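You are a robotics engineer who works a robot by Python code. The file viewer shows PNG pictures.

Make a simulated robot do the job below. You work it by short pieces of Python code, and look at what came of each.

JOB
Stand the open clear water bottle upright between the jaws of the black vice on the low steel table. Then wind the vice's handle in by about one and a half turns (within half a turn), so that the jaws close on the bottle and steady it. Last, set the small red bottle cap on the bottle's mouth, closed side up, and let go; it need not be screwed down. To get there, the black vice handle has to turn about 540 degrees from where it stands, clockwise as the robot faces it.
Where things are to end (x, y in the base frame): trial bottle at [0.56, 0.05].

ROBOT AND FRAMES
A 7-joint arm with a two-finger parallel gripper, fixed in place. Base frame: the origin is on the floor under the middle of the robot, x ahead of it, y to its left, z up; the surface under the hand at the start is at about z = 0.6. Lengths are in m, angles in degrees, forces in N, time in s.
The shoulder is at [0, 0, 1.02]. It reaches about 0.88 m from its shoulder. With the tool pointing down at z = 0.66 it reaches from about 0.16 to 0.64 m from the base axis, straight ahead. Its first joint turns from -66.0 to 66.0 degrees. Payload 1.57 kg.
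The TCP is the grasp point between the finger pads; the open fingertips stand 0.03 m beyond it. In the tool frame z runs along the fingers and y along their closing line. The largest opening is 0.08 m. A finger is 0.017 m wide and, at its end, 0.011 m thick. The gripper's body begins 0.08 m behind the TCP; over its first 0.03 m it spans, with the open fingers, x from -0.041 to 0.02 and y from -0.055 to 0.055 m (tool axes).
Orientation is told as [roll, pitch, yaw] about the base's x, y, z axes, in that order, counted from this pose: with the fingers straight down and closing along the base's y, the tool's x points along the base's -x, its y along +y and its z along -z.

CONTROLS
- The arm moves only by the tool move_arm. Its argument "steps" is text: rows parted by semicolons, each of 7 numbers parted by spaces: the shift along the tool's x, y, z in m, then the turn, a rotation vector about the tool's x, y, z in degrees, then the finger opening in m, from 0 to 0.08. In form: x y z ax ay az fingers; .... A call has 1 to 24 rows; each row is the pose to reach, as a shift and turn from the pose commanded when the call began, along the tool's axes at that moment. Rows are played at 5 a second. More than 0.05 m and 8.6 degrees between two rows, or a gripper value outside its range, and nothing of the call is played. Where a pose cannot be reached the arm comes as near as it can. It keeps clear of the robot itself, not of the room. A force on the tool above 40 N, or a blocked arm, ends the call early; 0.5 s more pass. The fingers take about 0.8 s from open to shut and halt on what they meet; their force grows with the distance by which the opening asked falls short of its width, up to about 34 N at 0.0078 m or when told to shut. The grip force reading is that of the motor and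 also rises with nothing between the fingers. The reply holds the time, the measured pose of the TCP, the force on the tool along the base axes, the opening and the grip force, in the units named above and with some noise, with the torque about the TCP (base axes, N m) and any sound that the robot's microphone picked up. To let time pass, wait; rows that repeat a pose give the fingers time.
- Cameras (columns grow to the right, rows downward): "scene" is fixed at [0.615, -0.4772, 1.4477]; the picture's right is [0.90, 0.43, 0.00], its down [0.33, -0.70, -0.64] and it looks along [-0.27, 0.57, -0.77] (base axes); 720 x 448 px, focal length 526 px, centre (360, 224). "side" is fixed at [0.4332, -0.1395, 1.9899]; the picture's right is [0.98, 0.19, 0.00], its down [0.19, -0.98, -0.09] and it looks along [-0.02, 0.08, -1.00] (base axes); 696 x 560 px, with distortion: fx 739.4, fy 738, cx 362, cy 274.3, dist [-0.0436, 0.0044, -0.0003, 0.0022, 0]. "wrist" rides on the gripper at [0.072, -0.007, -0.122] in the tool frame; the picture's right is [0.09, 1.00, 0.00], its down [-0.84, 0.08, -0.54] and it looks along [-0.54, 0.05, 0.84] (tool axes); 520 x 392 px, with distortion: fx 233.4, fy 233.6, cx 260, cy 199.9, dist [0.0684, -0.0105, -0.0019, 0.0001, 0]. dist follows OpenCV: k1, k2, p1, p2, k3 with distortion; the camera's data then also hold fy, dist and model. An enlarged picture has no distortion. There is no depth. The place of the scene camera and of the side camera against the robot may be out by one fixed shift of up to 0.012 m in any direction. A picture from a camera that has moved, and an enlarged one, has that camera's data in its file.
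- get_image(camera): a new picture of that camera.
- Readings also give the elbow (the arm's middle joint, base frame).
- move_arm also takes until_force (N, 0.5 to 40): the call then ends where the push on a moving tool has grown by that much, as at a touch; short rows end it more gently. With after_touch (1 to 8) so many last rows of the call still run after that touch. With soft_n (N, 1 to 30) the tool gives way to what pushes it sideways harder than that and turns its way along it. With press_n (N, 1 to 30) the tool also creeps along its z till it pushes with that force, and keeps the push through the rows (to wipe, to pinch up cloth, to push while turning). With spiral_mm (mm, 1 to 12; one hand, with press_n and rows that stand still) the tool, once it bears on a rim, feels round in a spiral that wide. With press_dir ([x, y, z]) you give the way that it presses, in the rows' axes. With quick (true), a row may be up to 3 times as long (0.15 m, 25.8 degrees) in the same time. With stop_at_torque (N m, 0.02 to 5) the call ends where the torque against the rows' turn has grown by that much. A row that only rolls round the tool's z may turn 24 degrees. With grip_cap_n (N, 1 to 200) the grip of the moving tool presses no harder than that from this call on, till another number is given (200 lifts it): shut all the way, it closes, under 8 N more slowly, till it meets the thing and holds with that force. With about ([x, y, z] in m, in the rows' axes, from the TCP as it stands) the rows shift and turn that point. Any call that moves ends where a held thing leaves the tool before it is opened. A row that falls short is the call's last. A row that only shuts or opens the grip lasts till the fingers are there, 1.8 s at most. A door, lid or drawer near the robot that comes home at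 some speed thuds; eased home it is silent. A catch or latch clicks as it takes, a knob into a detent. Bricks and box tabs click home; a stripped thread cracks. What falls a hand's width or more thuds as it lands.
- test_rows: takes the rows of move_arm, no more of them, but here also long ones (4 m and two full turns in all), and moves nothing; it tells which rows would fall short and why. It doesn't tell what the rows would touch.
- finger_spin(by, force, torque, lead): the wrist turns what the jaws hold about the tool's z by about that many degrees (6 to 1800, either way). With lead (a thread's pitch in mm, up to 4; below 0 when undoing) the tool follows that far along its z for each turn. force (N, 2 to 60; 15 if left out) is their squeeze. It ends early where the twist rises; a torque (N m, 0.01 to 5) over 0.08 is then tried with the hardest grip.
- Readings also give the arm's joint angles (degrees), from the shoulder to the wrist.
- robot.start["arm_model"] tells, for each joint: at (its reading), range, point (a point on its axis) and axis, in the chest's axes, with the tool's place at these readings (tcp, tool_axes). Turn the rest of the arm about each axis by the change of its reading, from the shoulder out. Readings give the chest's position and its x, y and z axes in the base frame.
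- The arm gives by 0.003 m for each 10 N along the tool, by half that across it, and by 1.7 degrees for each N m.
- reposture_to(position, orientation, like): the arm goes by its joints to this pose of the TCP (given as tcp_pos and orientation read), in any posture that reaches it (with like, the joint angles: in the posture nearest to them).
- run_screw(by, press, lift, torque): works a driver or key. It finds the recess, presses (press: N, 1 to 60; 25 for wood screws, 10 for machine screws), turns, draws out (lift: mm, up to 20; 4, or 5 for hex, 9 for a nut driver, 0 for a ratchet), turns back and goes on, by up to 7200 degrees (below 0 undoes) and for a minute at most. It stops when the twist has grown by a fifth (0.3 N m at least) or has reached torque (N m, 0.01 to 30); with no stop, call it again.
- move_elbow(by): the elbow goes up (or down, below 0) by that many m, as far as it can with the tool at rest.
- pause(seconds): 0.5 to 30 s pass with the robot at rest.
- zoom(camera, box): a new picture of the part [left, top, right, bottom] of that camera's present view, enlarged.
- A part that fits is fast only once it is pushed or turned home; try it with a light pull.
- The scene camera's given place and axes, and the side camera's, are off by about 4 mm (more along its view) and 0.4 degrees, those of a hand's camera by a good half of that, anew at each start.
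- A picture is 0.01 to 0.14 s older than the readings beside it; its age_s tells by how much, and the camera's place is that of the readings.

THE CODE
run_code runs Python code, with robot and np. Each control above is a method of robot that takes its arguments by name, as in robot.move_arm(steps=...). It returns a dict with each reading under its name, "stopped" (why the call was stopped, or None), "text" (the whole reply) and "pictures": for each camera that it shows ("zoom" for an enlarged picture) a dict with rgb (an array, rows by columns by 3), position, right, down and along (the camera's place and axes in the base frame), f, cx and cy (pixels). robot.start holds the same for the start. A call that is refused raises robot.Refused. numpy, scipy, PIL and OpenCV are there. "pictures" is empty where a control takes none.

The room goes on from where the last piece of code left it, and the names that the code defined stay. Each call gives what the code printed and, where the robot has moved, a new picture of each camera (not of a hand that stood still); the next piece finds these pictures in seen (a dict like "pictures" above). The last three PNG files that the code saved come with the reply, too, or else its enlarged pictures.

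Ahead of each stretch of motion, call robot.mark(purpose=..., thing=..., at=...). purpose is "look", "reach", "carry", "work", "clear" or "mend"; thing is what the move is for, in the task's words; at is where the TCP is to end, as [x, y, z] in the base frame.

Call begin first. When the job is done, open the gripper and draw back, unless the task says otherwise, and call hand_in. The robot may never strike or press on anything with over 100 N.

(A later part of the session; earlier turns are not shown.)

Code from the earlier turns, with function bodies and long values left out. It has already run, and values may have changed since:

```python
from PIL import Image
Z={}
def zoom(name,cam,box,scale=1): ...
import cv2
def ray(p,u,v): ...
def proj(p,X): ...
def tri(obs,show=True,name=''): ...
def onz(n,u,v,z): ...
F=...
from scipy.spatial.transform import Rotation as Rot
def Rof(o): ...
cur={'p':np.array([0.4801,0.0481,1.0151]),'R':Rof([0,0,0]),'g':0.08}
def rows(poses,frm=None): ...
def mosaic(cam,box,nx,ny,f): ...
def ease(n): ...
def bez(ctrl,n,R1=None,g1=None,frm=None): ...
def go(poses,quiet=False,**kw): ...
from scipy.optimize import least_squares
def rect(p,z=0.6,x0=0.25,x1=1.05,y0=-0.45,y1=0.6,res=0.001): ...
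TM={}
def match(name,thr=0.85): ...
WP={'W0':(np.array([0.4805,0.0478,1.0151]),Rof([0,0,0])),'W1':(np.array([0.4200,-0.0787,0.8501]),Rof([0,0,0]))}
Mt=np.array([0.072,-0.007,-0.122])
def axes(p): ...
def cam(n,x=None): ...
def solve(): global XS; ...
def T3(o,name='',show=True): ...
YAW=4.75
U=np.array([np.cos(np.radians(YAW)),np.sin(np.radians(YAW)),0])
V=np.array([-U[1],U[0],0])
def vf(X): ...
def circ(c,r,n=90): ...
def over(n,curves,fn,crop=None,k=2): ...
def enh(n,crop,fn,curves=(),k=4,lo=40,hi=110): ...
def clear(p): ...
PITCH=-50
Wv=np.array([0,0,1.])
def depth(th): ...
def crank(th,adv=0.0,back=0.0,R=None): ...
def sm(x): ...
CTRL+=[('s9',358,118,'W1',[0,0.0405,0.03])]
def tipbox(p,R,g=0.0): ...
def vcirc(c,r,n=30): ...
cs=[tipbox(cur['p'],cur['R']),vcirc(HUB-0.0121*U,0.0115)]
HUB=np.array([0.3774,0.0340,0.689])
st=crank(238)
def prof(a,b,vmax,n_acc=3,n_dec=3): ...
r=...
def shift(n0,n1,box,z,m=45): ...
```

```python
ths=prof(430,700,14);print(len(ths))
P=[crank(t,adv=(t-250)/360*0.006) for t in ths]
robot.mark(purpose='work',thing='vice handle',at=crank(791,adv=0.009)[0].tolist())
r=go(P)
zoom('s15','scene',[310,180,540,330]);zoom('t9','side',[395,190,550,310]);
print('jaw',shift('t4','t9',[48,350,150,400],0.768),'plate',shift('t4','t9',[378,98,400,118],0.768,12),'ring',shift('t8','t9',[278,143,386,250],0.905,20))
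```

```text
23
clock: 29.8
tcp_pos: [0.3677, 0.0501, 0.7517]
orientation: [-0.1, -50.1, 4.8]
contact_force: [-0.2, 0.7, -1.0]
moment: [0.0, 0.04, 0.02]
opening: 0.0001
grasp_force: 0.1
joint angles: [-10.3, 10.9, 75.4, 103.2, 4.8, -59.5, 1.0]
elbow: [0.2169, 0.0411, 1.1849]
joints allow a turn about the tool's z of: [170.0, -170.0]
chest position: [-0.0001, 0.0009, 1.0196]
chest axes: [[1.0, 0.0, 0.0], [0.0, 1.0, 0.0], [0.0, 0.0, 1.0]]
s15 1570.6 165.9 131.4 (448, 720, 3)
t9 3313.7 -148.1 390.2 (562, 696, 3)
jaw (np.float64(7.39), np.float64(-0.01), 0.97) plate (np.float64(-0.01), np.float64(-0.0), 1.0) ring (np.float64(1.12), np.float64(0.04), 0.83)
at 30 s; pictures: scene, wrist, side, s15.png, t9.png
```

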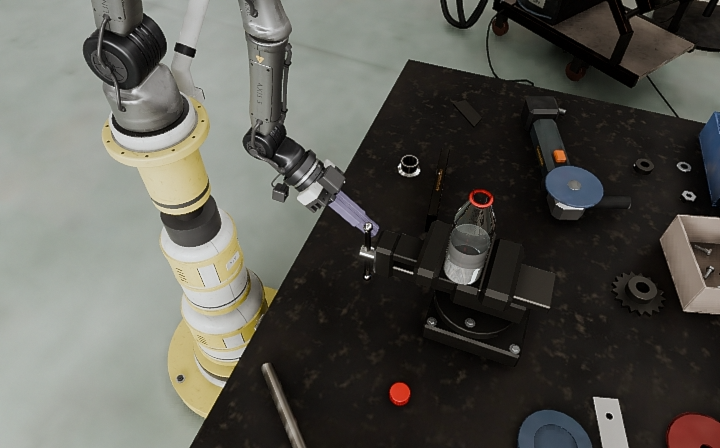

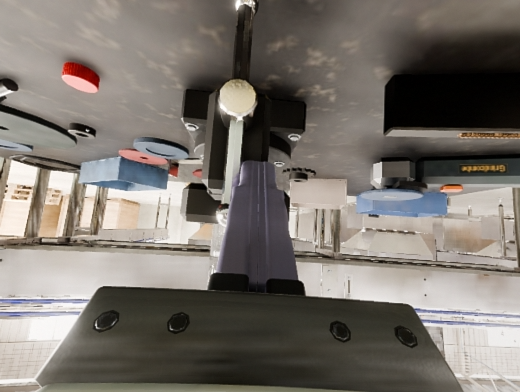

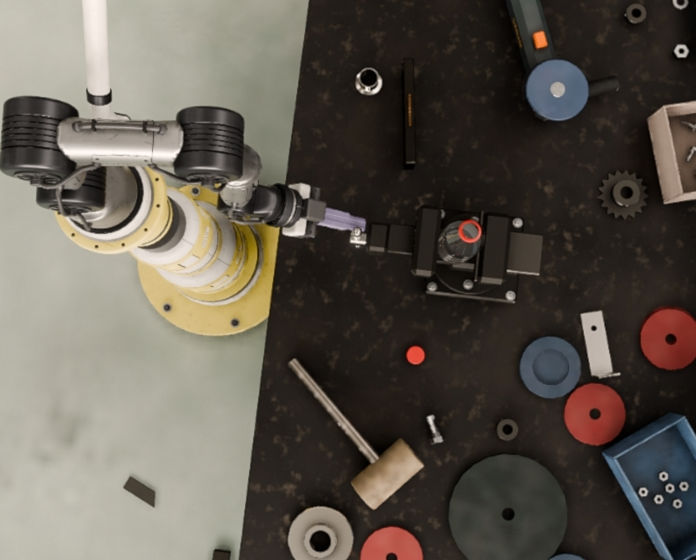

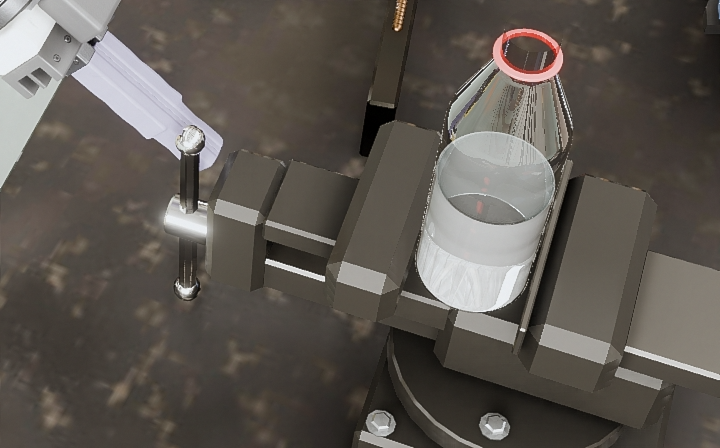

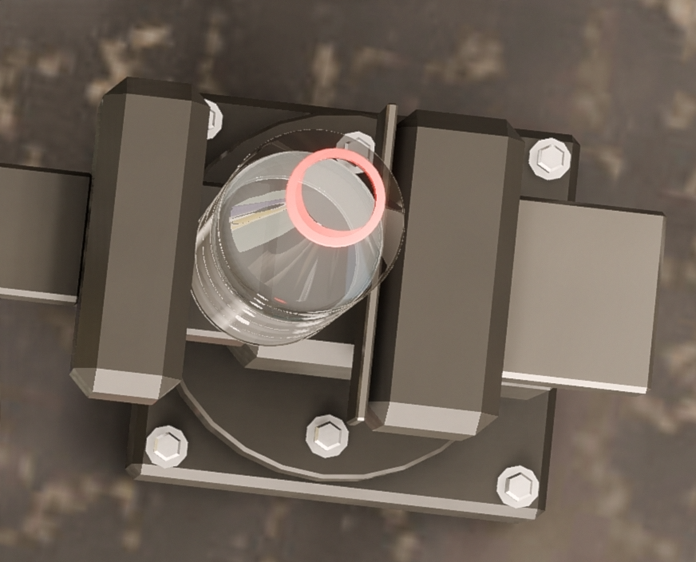

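```python
ths=np.linspace(700,792,19)[1:]
P=[crank(t,adv=(t-250)/360*0.006) for t in ths]
r=go(P,until_force=12)
zoom('s15','scene',[310,180,540,330]);zoom('t10','side',[395,190,550,310]);
print('jaw',shift('t4','t10',[48,350,150,400],0.768),'plate',shift('t4','t10',[378,98,400,118],0.768,12),'ring',shift('t8','t10',[278,143,386,250],0.905,20))
```

```text
clock: 34.0
tcp_pos: [0.3817, -0.0171, 0.713]
orientation: [0.0, -50.1, 4.8]
contact_force: [0.1, -0.3, 0.5]
moment: [0.02, 0.0, -0.01]
opening: 0.0001
grasp_force: 0.2
joint angles: [8.3, 19.2, 77.2, 94.4, -11.5, -60.6, -2.8]
elbow: [0.2372, -0.0357, 1.1458]
joints allow a turn about the tool's z of: [170.0, -170.0]
chest position: [-0.0001, 0.0009, 1.0196]
chest axes: [[1.0, 0.0, 0.0], [0.0, 1.0, 0.0], [0.0, 0.0, 1.0]]
s15 1570.6 165.9 131.4 (448, 720, 3)
t10 3313.7 -148.1 390.2 (562, 696, 3)
jaw (np.float64(8.93), np.float64(-0.03), 0.97) plate (np.float64(0.0), np.float64(-0.01), 1.0) ring (np.float64(2.68), np.float64(-0.11), 0.83)
at 34 s; pictures: scene, wrist, side, s15.png, t10.png
```

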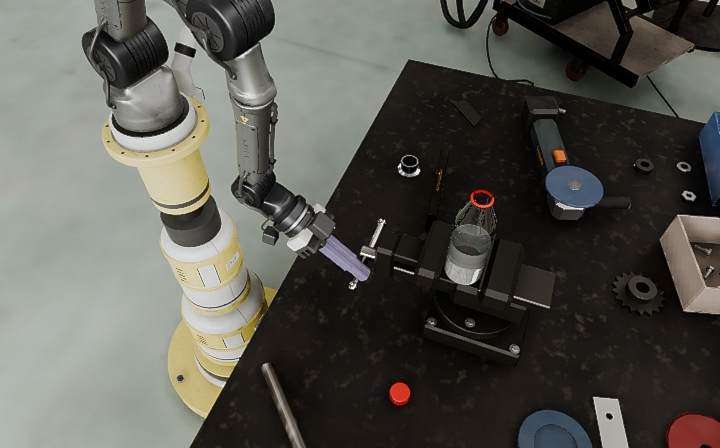

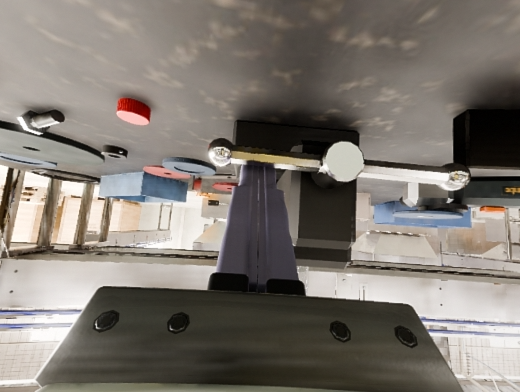

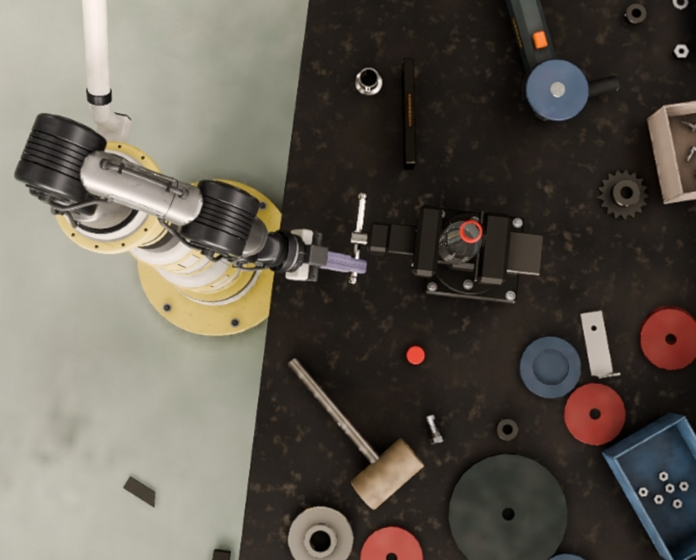

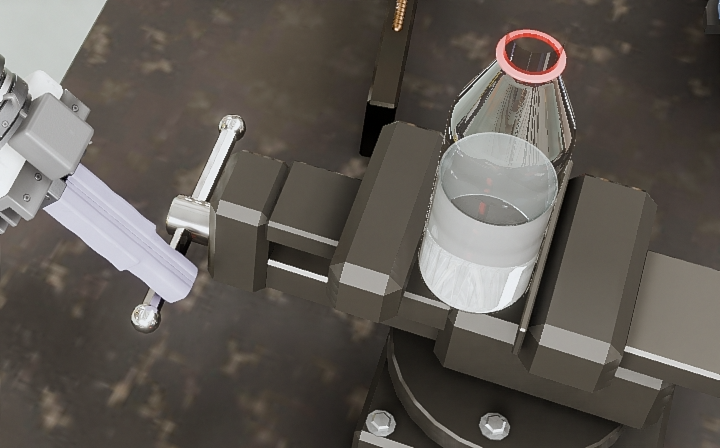

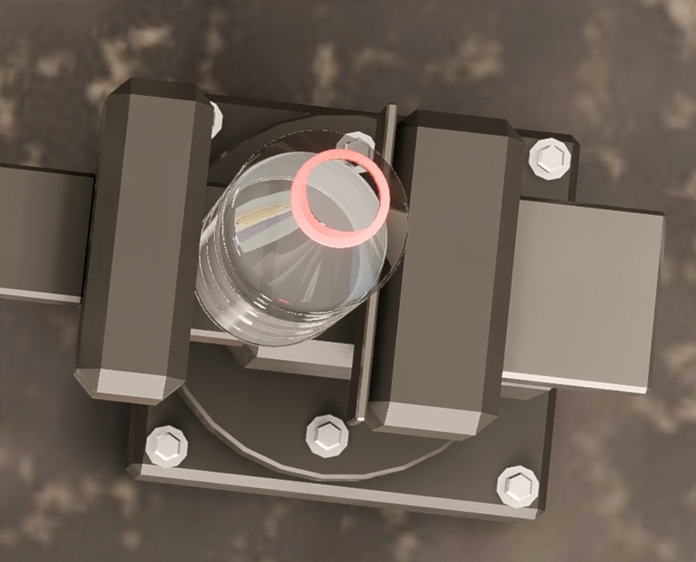

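```python
p=zoom('s16','scene',[420,222,540,297])
Image.fromarray(cv2.resize(p['rgb'][60:440,280:520],None,fx=3,fy=3,interpolation=cv2.INTER_CUBIC)).save('o1.png')
```

```text
s16 3141.2 -356.8 11.9 (448, 720, 3)
at 34 s; pictures: s16.png, o1.png
```

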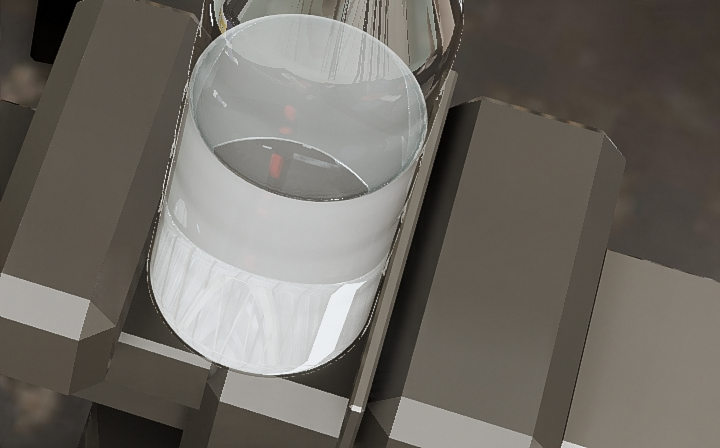

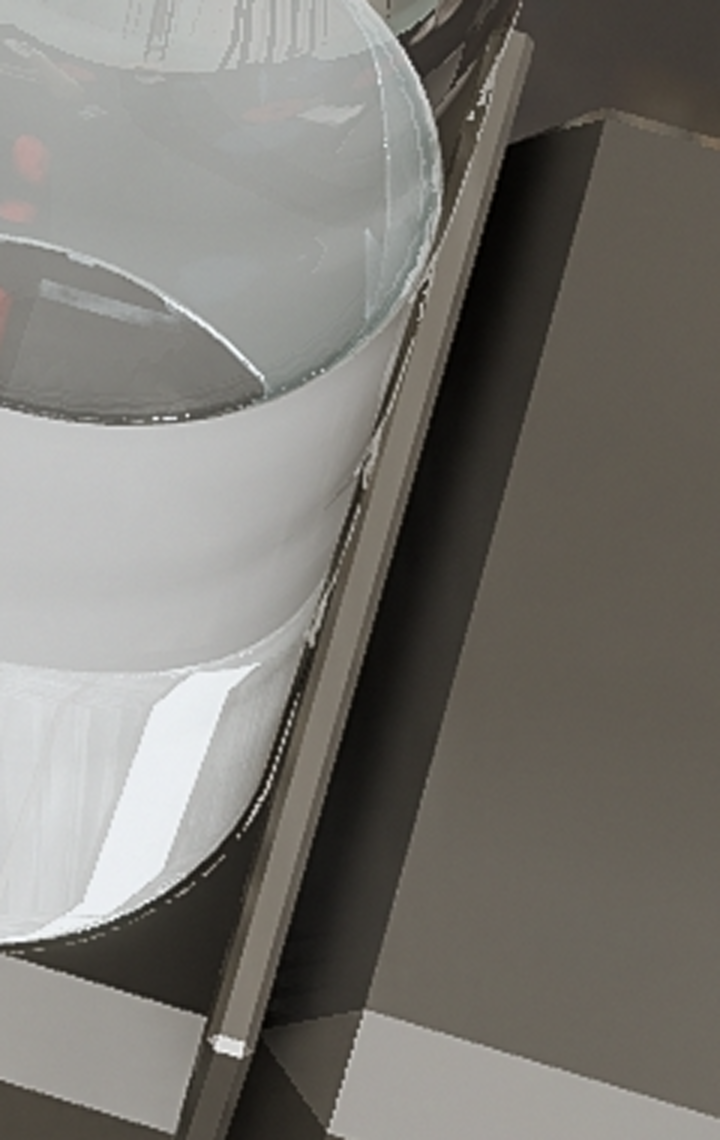

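```python
ths=np.linspace(792,852,13)[1:]
P=[crank(t,adv=(t-250)/360*0.006) for t in ths]
robot.mark(purpose='work',thing='vice handle',at=P[-1][0].tolist())
r=go(P,until_force=8)
zoom('s15','scene',[310,180,540,330]);zoom('t11','side',[395,190,550,310]);
print('jaw',shift('t4','t11',[48,350,150,400],0.768),'plate',shift('t4','t11',[378,98,400,118],0.768,12),'ring',shift('t8','t11',[278,143,386,250],0.905,20))
```

```text
clock: 36.1
tcp_pos: [0.3854, -0.0174, 0.6873]
orientation: [-0.1, -50.2, 4.8]
contact_force: [1.1, -1.2, 0.7]
moment: [-0.01, -0.01, -0.02]
opening: 0.0001
grasp_force: 0.1
joint angles: [8.2, 24.5, 78.4, 89.1, -11.1, -62.0, -3.1]
elbow: [0.2472, -0.034, 1.1184]
joints allow a turn about the tool's z of: [170.0, -170.0]
chest position: [-0.0001, 0.0009, 1.0196]
chest axes: [[1.0, 0.0, 0.0], [0.0, 1.0, 0.0], [0.0, 0.0, 1.0]]
stopped in row 8: the force on the tool changed by as much as was asked; the commanded pose now lies on the row's line, as far along as the tool got
s15 1570.6 165.9 131.4 (448, 720, 3)
t11 3313.7 -148.1 390.2 (562, 696, 3)
jaw (np.float64(9.39), np.float64(-0.02), 0.98) plate (np.float64(0.0), np.float64(-0.01), 1.0) ring (np.float64(2.88), np.float64(-0.12), 0.83)
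at 36 s; pictures: scene, wrist, side, s15.png, t11.png
```

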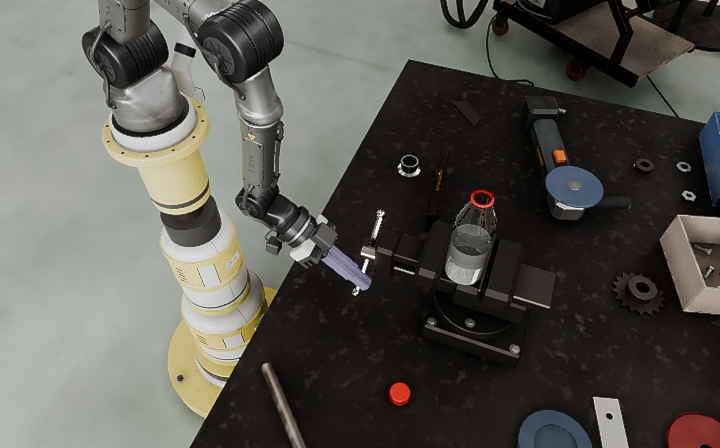

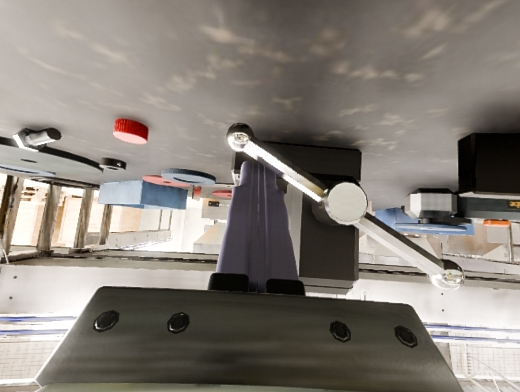

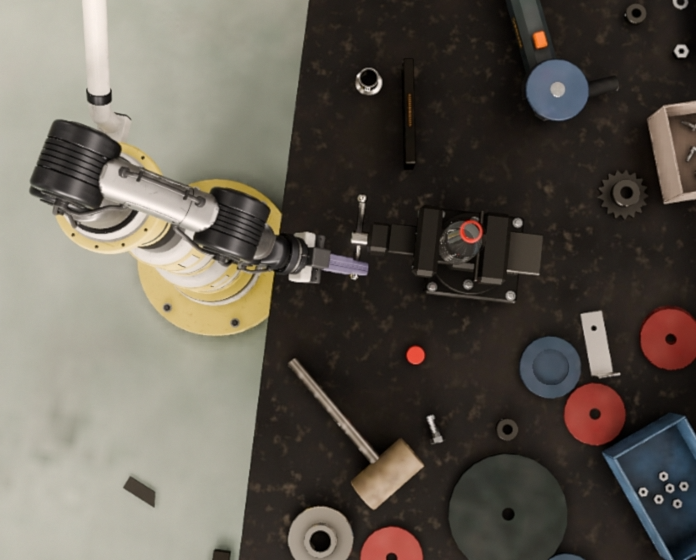

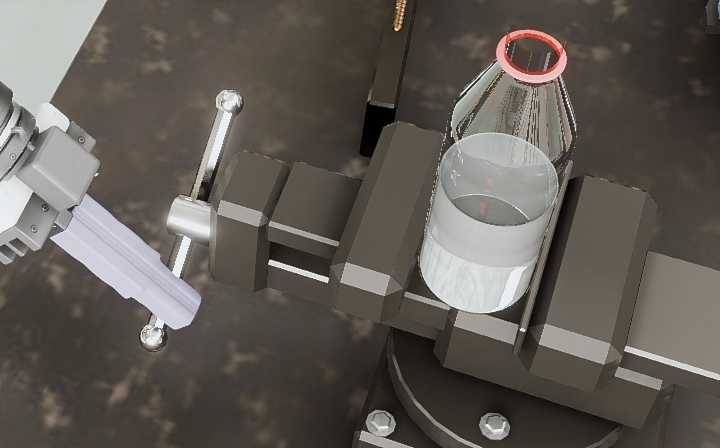

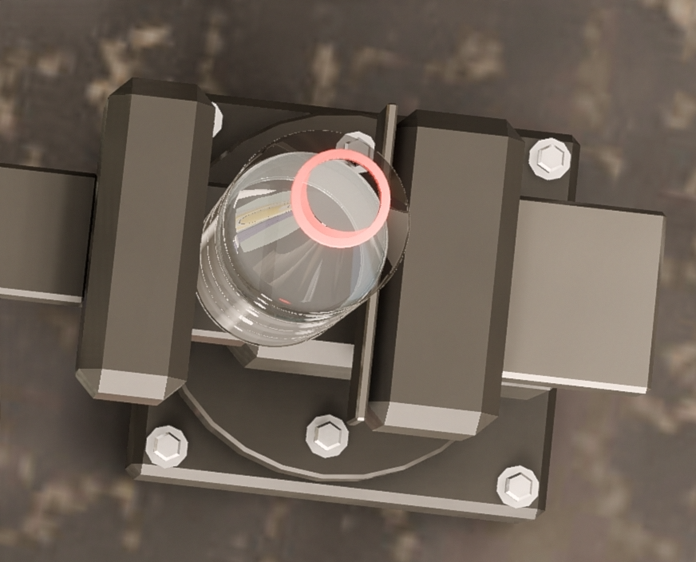

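```python
bl=vf(T3([('s15',229,103),(lambda p:(Z.__setitem__('tt',p),('tt',)+tuple(proj(p,proj_dummy) if False else (362,199)))[1])(seen['side'])],show=False)) if False else None
def onplane(n,u,v,P0,N):
    o,d=ray(cam(n),u,v);return o+d*((P0-o)@N)/(d@N)
a=vf(onplane('s15',229,103,HUB+0.0094*U,U));b=vf(onplane('s15',153.5,337,HUB+0.0094*U,U));print(a,b)
for ang in(24,27,30):
    t=np.radians(90+ang);e=0.075*(np.cos(t)*Wv-np.sin(t)*V);print(ang,proj(cam('s15'),[HUB+0.0094*U-e,HUB+0.0094*U+e]).round(1).tolist())
c=min((crank(t,adv=(t-250)/360*0.006) for t in np.arange(810,835,0.25)),key=lambda c:np.linalg.norm(c[0]-cur['p']));print(c[0],cur['p'])
cur.update(p=c[0].copy(),R=c[1],g=0.0)
CAP=np.array([0.5304,-0.1489,0.6144])
Q=bez([[0.385,-0.055,0.745],[0.48,-0.135,0.765],[CAP[0],CAP[1],0.73],[CAP[0],CAP[1],0.672]],15)
A=[]
for (p,R,g),e in zip(Q,ease(15)):
    az=np.degrees(np.arctan2(p[1]-0.0007,p[0]))
    yaw=YAW+(az-YAW)*sm((e-0.02)/0.4)
    A.append((p,Rof([0,PITCH*(1-sm((e-0.05)/0.95)),yaw]),0.0 if e<0.3 else 0.056))
    print(round(e,2),p.round(3),vf(p+0.03*A[-1][1][:,2]).round(3),round(yaw,1),A[-1][2])
print([round(Rot.from_matrix(a[1].T@b[1]).magnitude()*57.3,1) for a,b in zip(A[:-1],A[1:])])
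print(robot.test_rows(steps=rows(A))['text'])
```

```text
[0.0094 0.0652 0.7254] [ 0.0094 -0.0643  0.6513]
24 [[230.5, 105.5], [150.9, 336.4]]
27 [[229.8, 103.7], [152.0, 337.3]]
30 [[229.0, 102.2], [153.1, 337.8]]
[ 0.38315103 -0.01702282  0.68733852] [ 0.3854 -0.0174  0.6873]
0.01 [ 0.383 -0.019  0.69 ] [ 0.024 -0.053  0.67 ] 4.8 0.0
0.04 [ 0.384 -0.024  0.696] [ 0.025 -0.058  0.677] 4.7 0.0
0.1 [ 0.388 -0.032  0.706] [ 0.028 -0.067  0.687] 3.9 0.0
0.17 [ 0.395 -0.044  0.717] [ 0.034 -0.081  0.697] 1.4 0.0
0.25 [ 0.407 -0.06   0.727] [ 0.043 -0.099  0.706] -3.3 0.0
0.35 [ 0.423 -0.076  0.735] [ 0.055 -0.118  0.712] -8.9 0.056
0.45 [ 0.443 -0.094  0.74 ] [ 0.069 -0.137  0.714] -12.0 0.056
0.55 [ 0.464 -0.11   0.741] [ 0.085 -0.155  0.713] -13.5 0.056
0.65 [ 0.485 -0.125  0.736] [ 0.102 -0.17   0.708] -14.5 0.056
0.75 [ 0.504 -0.137  0.727] [ 0.117 -0.182  0.697] -15.2 0.056
0.83 [ 0.519 -0.144  0.712] [ 0.128 -0.19   0.682] -15.6 0.056
0.9 [ 0.527 -0.148  0.696] [ 0.134 -0.194  0.666] -15.7 0.056
0.96 [ 0.53  -0.149  0.683] [ 0.137 -0.195  0.653] -15.7 0.056
0.99 [ 0.53  -0.149  0.675] [ 0.137 -0.195  0.645] -15.8 0.056
1.0 [ 0.53  -0.149  0.672] [ 0.137 -0.195  0.642] -15.8 0.056
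[0.1, 0.9, 3.0, 5.9, 8.1, 8.1, 8.3, 7.9, 6.5, 4.6, 2.6, 1.1, 0.3, 0.0]
every row is in reach
at 36 s; pictures: scene, wrist, side
```

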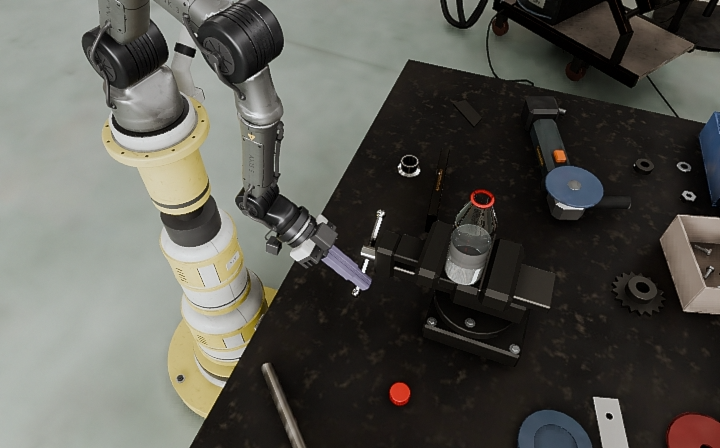

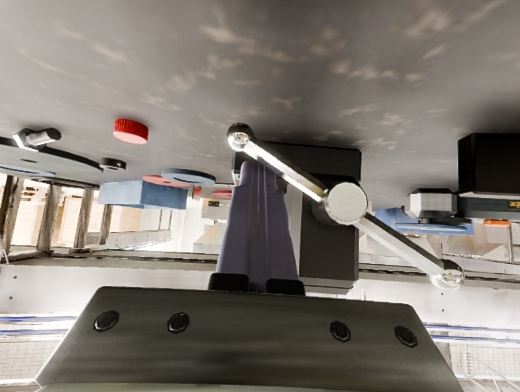

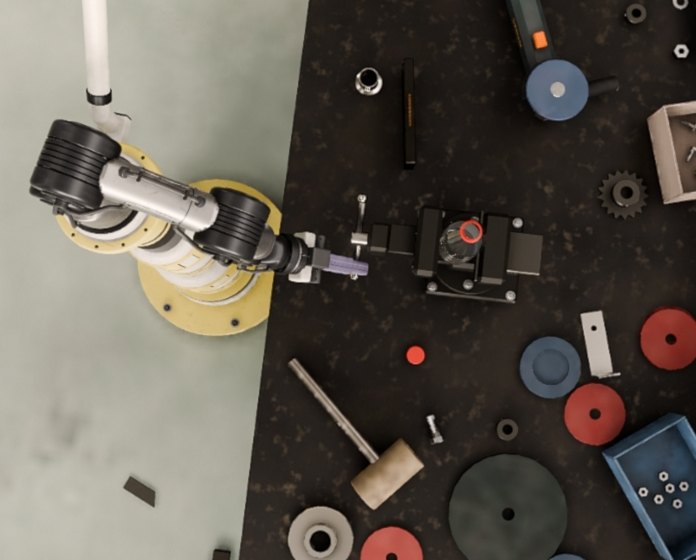

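```python
robot.mark(purpose='reach',thing='red bottle cap',at=[0.5304,-0.1489,0.634])
r=go(A)
Z['W4']=mosaic('wrist',[0,0,520,294],4,3,850);WP['W4']=(cur['p'].copy(),cur['R'])
zoom('s17','scene',[340,345,460,420]);
cs=[tipbox(cur['p'],cur['R'],0.056),circ(CAP,0.0163,50),circ(CAP-[0,0,0.0144],0.0165,50)]
over('W4',cs,'o1.png',[650,350,1180,750]);over('s17',cs,'o2.png',[100,0,620,448])
zoom('t12','side',[412,185,528,278]);zoom('s18','scene',[422,165,542,240]);
print(Z['W4']['position'],cur['p']+cur['R']@Mt)
```

```text
clock: 39.3
tcp_pos: [0.5326, -0.15, 0.6727]
orientation: [0.2, -0.2, -15.5]
contact_force: [-0.4, -0.7, 0.4]
moment: [-0.02, -0.01, -0.02]
opening: 0.0561
grasp_force: 0.0
joint angles: [15.9, 58.7, 27.9, 53.5, 0.3, 39.7, -0.4]
elbow: [0.3275, -0.0956, 1.0999]
joints allow a turn about the tool's z of: [170.0, -170.0]
chest position: [-0.0001, 0.0009, 1.0196]
chest axes: [[1.0, 0.0, 0.0], [0.0, 1.0, 0.0], [0.0, 0.0, 1.0]]
s17 3141.2 121.1 -722.8 (448, 720, 3)
t12 4429.6 -299.6 538.1 (562, 696, 3)
s18 3141.2 -368.7 352.4 (448, 720, 3)
[ 0.4592 -0.1376  0.7945] [ 0.4592034  -0.13609202  0.794     ]
at 39 s; pictures: scene, wrist, side, o2.png, t12.png, s18.png
```

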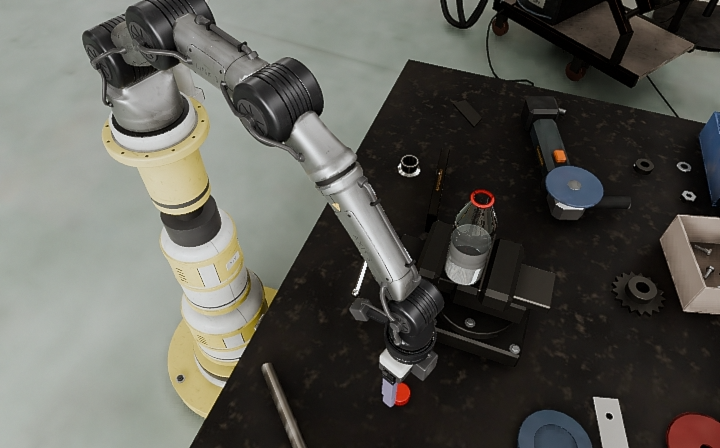

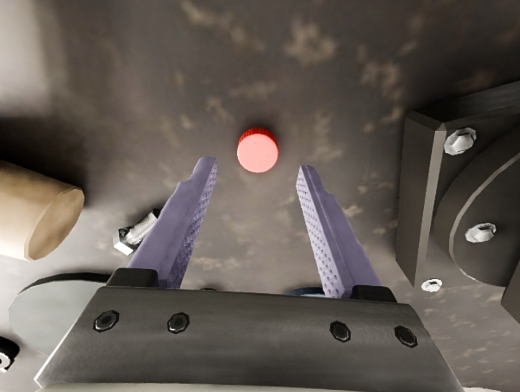

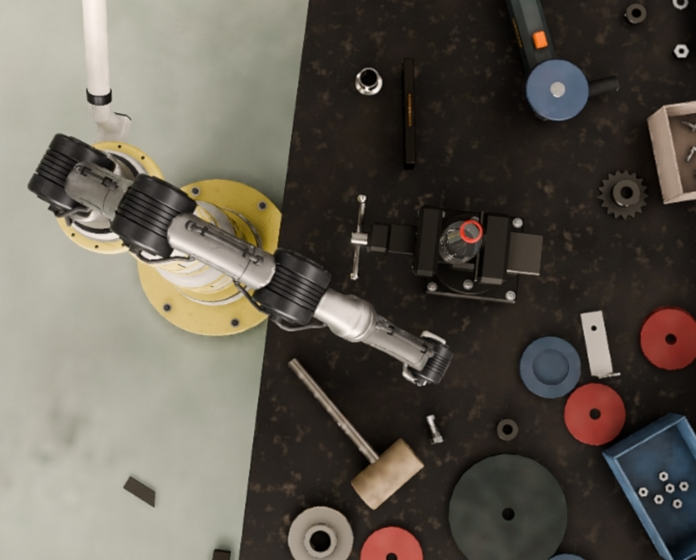

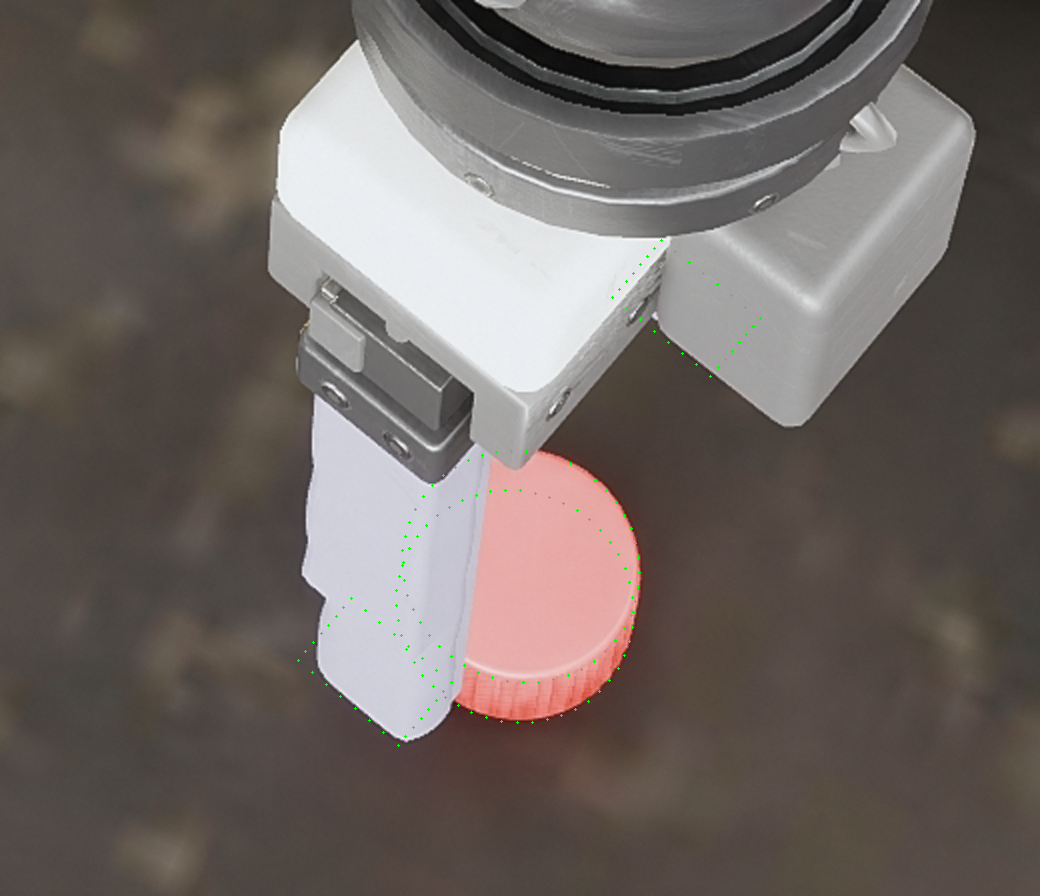

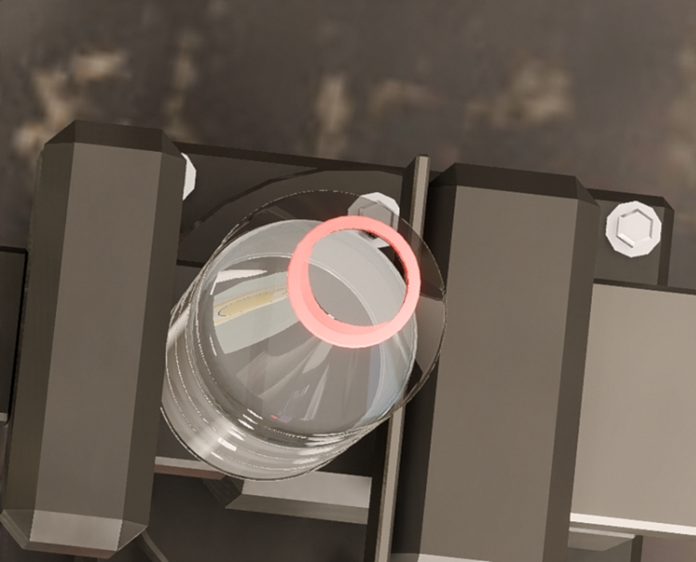

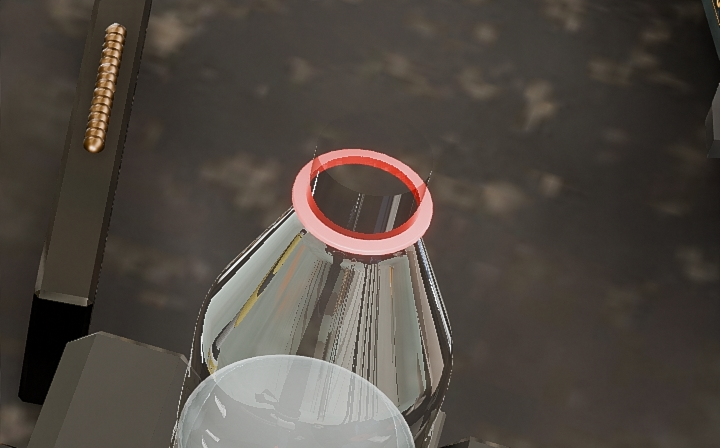

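```python
def handfit(n):
    match(n,0.8);p0,R=WP[n];ks=[k for k in TM if n in TM[k]]
    X=np.array([np.mean([onz(cam(m),*TM[k][m],0.6+XS[18]) for m in TM[k] if m in('T0','S0','W0','W1','W2')],0) for k in ks]);uv=np.array([TM[k][n] for k in ks])
    def res(x):
        WP[n]=(p0+x[:3],Rot.from_rotvec(x[3:]).as_matrix()@R)
        return np.r_[(proj(cam(n),X)-uv).ravel()/0.7,x[:3]/0.002,x[3:]/np.radians(0.2)]
    sol=least_squares(res,np.zeros(6),loss='soft_l1',x_scale=0.001);res(sol.x)
    print(n,(sol.x[:3]*1000).round(2),np.degrees(sol.x[3:]).round(2),np.median(abs(sol.fun)));return sol.x
x4=handfit('W4')
def redcontour(n,seed):
    im=Z[n]['rgb'].astype(int);m=((im[...,0]-np.maximum(im[...,1],im[...,2])>35)&(im[...,0]>165)).astype(np.uint8)
    cs,_=cv2.findContours(m,cv2.RETR_EXTERNAL,cv2.CHAIN_APPROX_NONE)
    c=min([c for c in cs if len(c)>100],key=lambda c:np.linalg.norm(c[:,0].mean(0)-seed));return c[:,0].astype(float)
def ecen(n,seed):
    e=cv2.fitEllipse(redcontour(n,seed).astype(np.float32));print(n,np.round(e[0],1),np.round(e[1],1));return (n,*e[0])
print('ring on table');r0=T3([ecen('s5',(346,78)),ecen('t2',(252,148)),ecen('w6',(255,168)),ecen('w4',(190,208))])
T3([ecen('s5',(346,78)),ecen('t2',(252,148))])
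print('ring in vice');RING=T3([ecen('s18',(362,202)),ecen('t12',(354,281))])
print('cap');T3([ecen('s6',(360,226)),ecen('t2',(554,468))])
over('W4',[circ(CAP,0.0163,50),circ(CAP-[0,0,0.0144],0.0165,50)],'o1.png',[650,350,1180,750])
enh('s18',[270,80,460,270],'o2.png',[circ(RING+[0,0,0.017],0.0135,40)],4,40,130)
```

```text
W4 11
W4 [1.4  0.   2.03] [ 0.09 -0.16  0.07] 0.694250506727428
ring on table
s5 [345.5  78.4] [ 87.7 103.9]
t2 [251.7 148. ] [116.  117.4]
w6 [255.7 167.3] [227.  231.8]
w4 [197.3 217.8] [142.  240.4]
 [ 0.4178 -0.0761  0.7791] res mm [[-0.3, 0.3, 0.3], [-0.1, -0.4, -0.0], [-0.3, -0.3, -0.1], [0.8, 0.5, -0.1]]
s5 [345.5  78.4] [ 87.7 103.9]
t2 [251.7 148. ] [116.  117.4]
 [ 0.4178 -0.0766  0.7807] res mm [[0.1, 0.0, 0.0], [-0.1, -0.0, -0.0]]
ring in vice
s18 [361.9 201. ] [101.6 142.5]
t12 [352.8 280.9] [131.5 133.8]
 [0.5555 0.0477 0.9043] res mm [[-0.0, -0.0, -0.0], [0.0, 0.0, 0.0]]
cap
s6 [358.5 225.9] [122.  135.6]
t2 [553.3 467.2] [103.2 105. ]
 [ 0.5305 -0.1492  0.6082] res mm [[-0.0, -0.0, -0.0], [0.0, 0.0, 0.0]]
at 39 s; pictures: o1.png, o2.png
```

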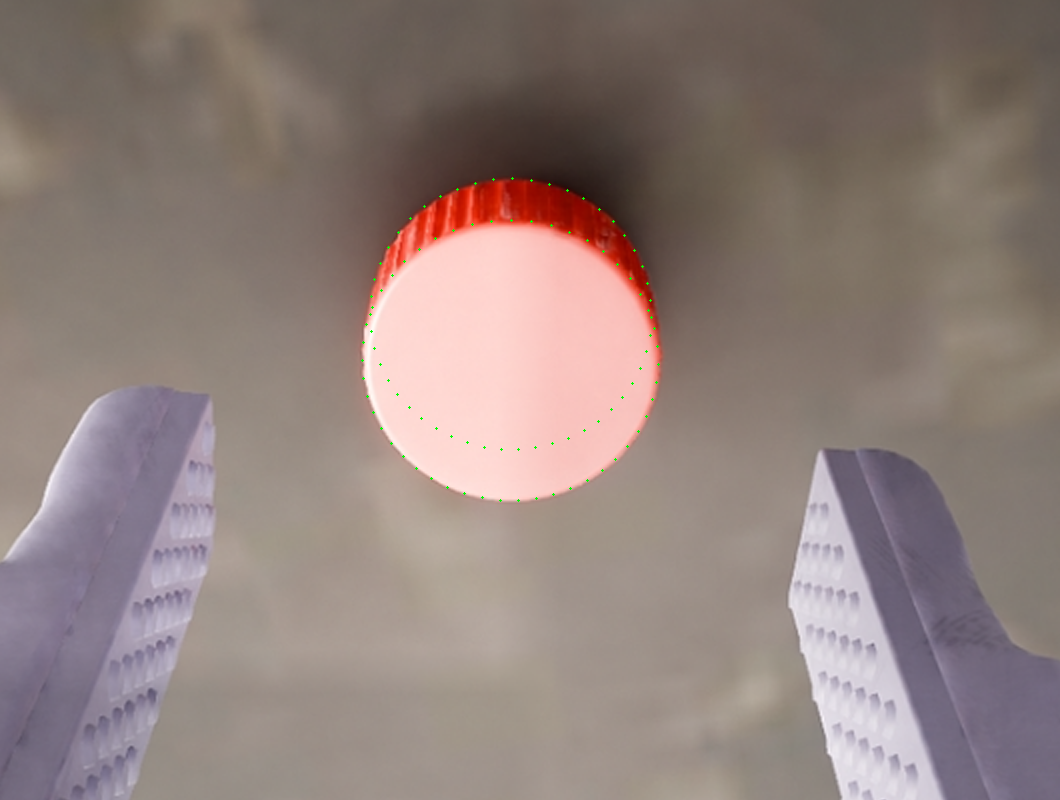

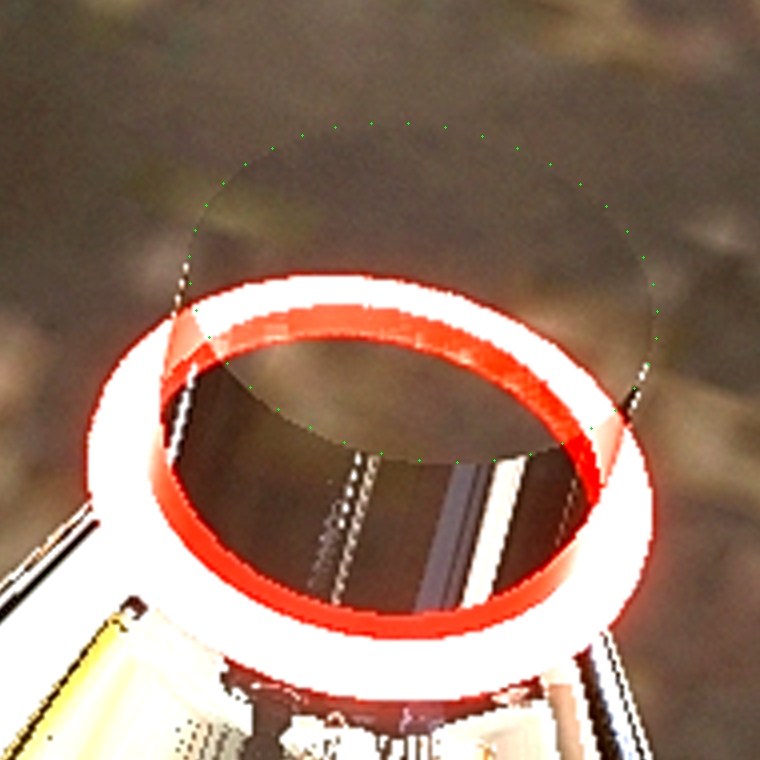

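```python
MOUTH=RING+[0,0,0.017]
cur['p']=cur['p']+[0.0014,-0.0002,0.0013]
P=bez([[CAP[0],CAP[1],0.655],[CAP[0],CAP[1],0.6335]],5)
P.append((P[-1][0],P[-1][1],0.0))
r=go(P,grip_cap_n=12)
zoom('w10','wrist',[213,135,300,201]);WP['w10']=(cur['p'].copy(),cur['R'])
zoom('s17','scene',[340,345,460,420]);
cs=[circ(CAP,0.0163,50),circ(CAP-[0,0,0.0144],0.0165,50)]
over('w10',cs,'o1.png');over('s17',cs,'o2.png',[100,0,620,448])
```

```text
clock: 42.7
tcp_pos: [0.5299, -0.1513, 0.6335]
orientation: [-0.1, 0.2, -15.7]
contact_force: [0.2, -0.5, 0.3]
moment: [-0.03, 0.01, 0.02]
opening: 0.0317
grasp_force: 10.0
joint angles: [15.8, 64.4, 27.5, 50.1, -0.2, 38.1, 0.0]
elbow: [0.3382, -0.0967, 1.0665]
joints allow a turn about the tool's z of: [170.0, -170.0]
chest position: [-0.0001, 0.0009, 1.0196]
chest axes: [[1.0, 0.0, 0.0], [0.0, 1.0, 0.0], [0.0, 0.0, 1.0]]
w10 1394.8 280.6 384.9 (392, 520, 3)
s17 3141.2 121.1 -722.8 (448, 720, 3)
at 43 s; pictures: scene, wrist, side, s17.png, o1.png, o2.png
```

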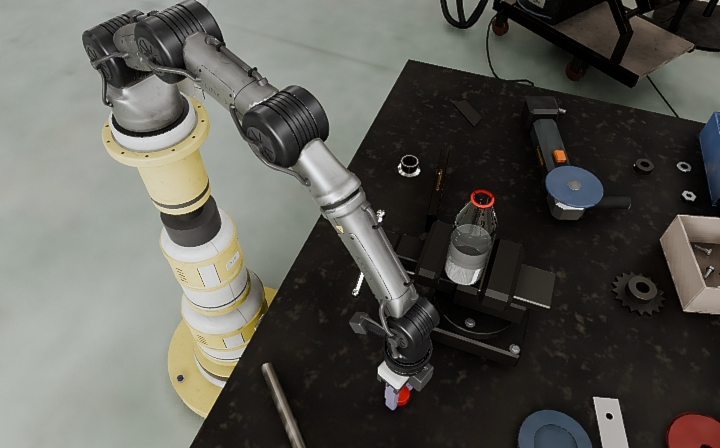

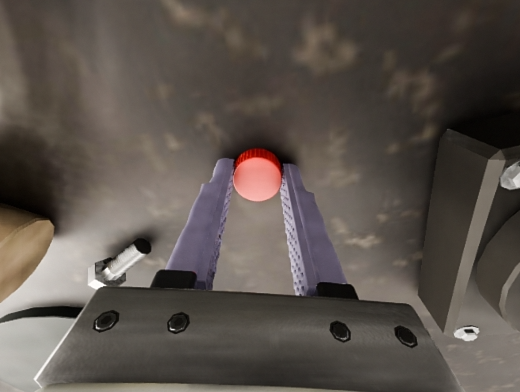

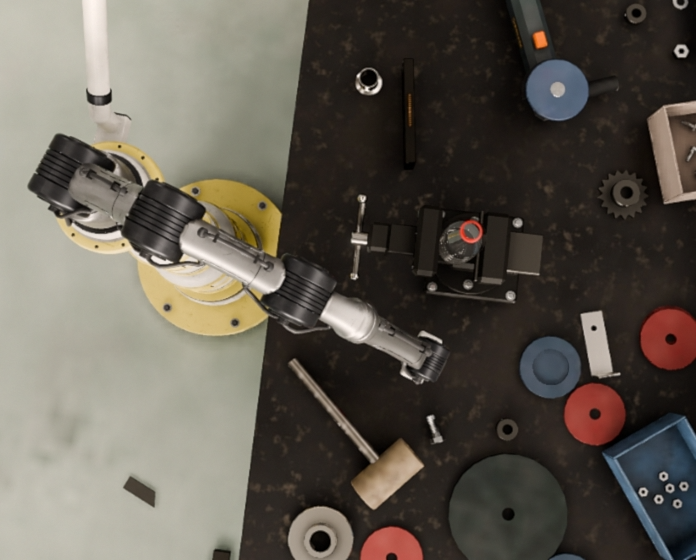

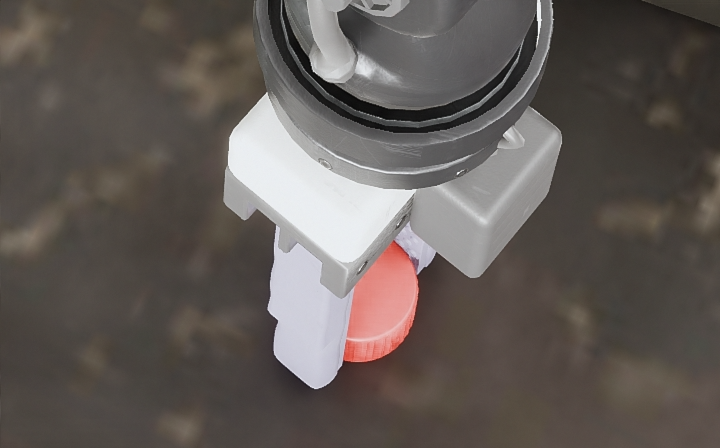

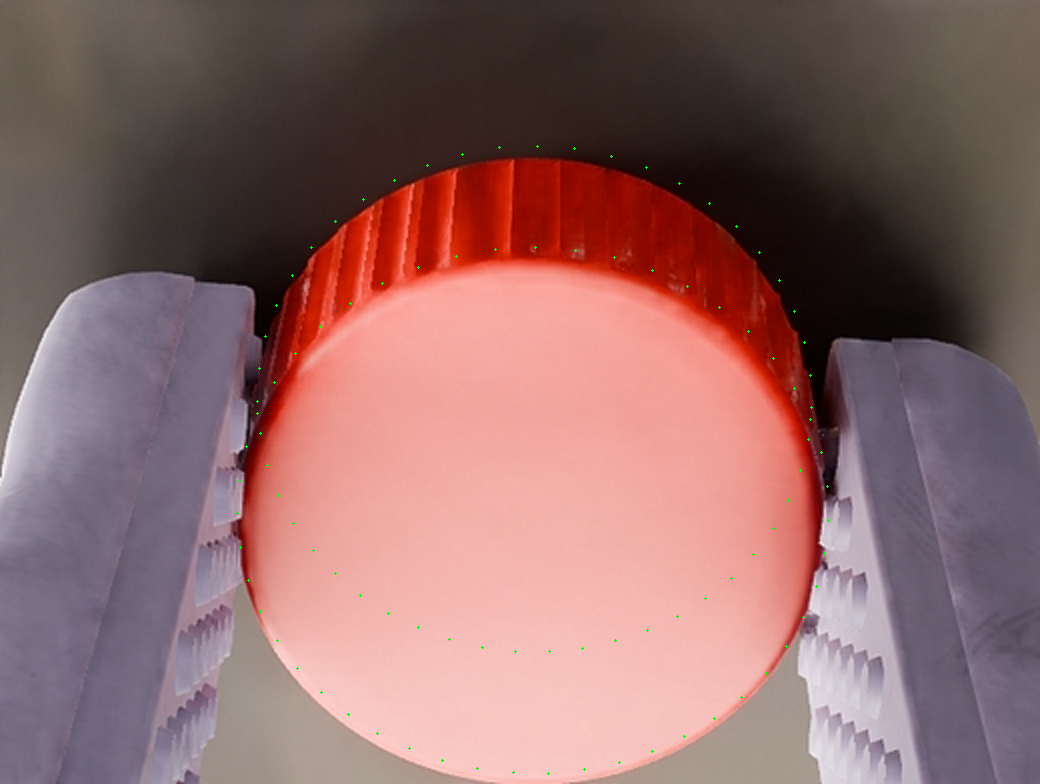

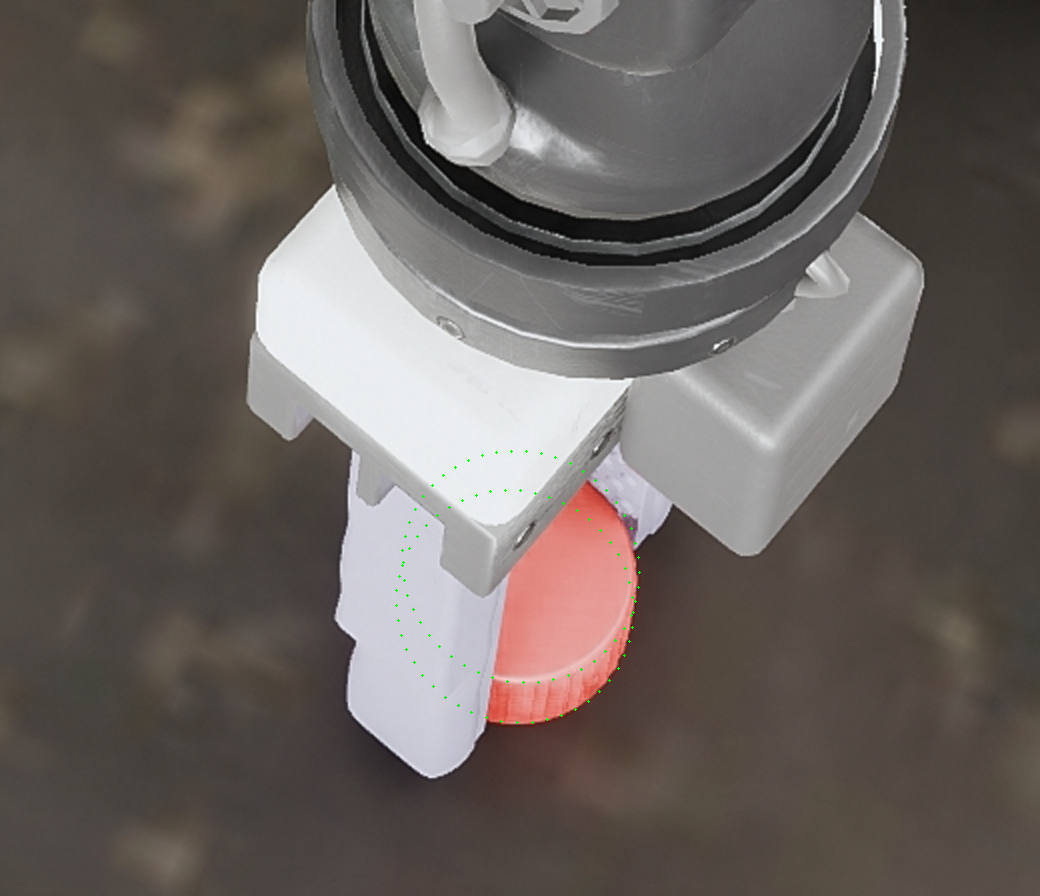

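```python
hov=np.array([MOUTH[0],MOUTH[1],0.965])
P=bez([[0.5304,-0.149,0.85],[0.54,-0.12,1.035],[hov[0],hov[1],1.025],hov],19,R1=Rof([0,0,YAW]))
for p in P[9:]: print(p[0].round(3))
robot.mark(purpose='carry',thing='red bottle cap',at=[float(hov[0]),float(hov[1]),0.943])
r=go(P)
zoom('w11','wrist',[203,120,313,208]);WP['w11']=(cur['p'].copy(),cur['R'])
Z['W5']=mosaic('wrist',[0,0,520,294],4,3,850);WP['W5']=(cur['p'].copy(),cur['R']);WP['w11']='W5'
x5=handfit('W5')
zoom('s19','scene',[425,150,545,225]);zoom('t13','side',[412,185,528,278]);
cb=cur['p']-[0,0,0.0335]
cs=[circ(cb,0.0165,50),circ(cb+[0,0,0.0144],0.0163,50),circ(RING,0.0165,50)]
over('w11',cs,'o1.png');over('s19',cs,'o2.png',[220,80,500,380],3);over('t13',cs,'o3.png',[150,100,550,450])
```

```text
[ 0.537 -0.113  0.896]
[ 0.539 -0.095  0.932]
[ 0.543 -0.071  0.962]
[ 0.546 -0.044  0.985]
[ 0.549 -0.014  0.997]
[0.552 0.013 0.998]
[0.554 0.034 0.99 ]
[0.555 0.045 0.978]
[0.555 0.047 0.968]
[0.556 0.048 0.965]
clock: 46.9
tcp_pos: [0.5544, 0.0465, 0.9648]
orientation: [-0.1, -0.2, 4.7]
contact_force: [-0.2, -0.4, -0.1]
moment: [0.03, 0.0, -0.01]
opening: 0.0316
grasp_force: 9.1
joint angles: [-4.9, 36.2, 16.1, 57.9, -0.1, 69.8, 0.4]
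elbow: [0.2734, 0.0223, 1.2596]
joints allow a turn about the tool's z of: [170.0, -170.0]
chest position: [-0.0001, 0.0009, 1.0196]
chest axes: [[1.0, 0.0, 0.0], [0.0, 1.0, 0.0], [0.0, 0.0, 1.0]]
w11 1048.3 268.9 355.1 (392, 520, 3)
W5 131
W5 [-2.65 -0.3   0.  ] [-0.18 -0.1  -0.18] 0.22791661142406383
s19 3141.2 -386.7 442.0 (448, 720, 3)
t13 4429.6 -299.6 538.1 (562, 696, 3)
at 47 s; pictures: scene, wrist, side, o1.png, o2.png, o3.png
```

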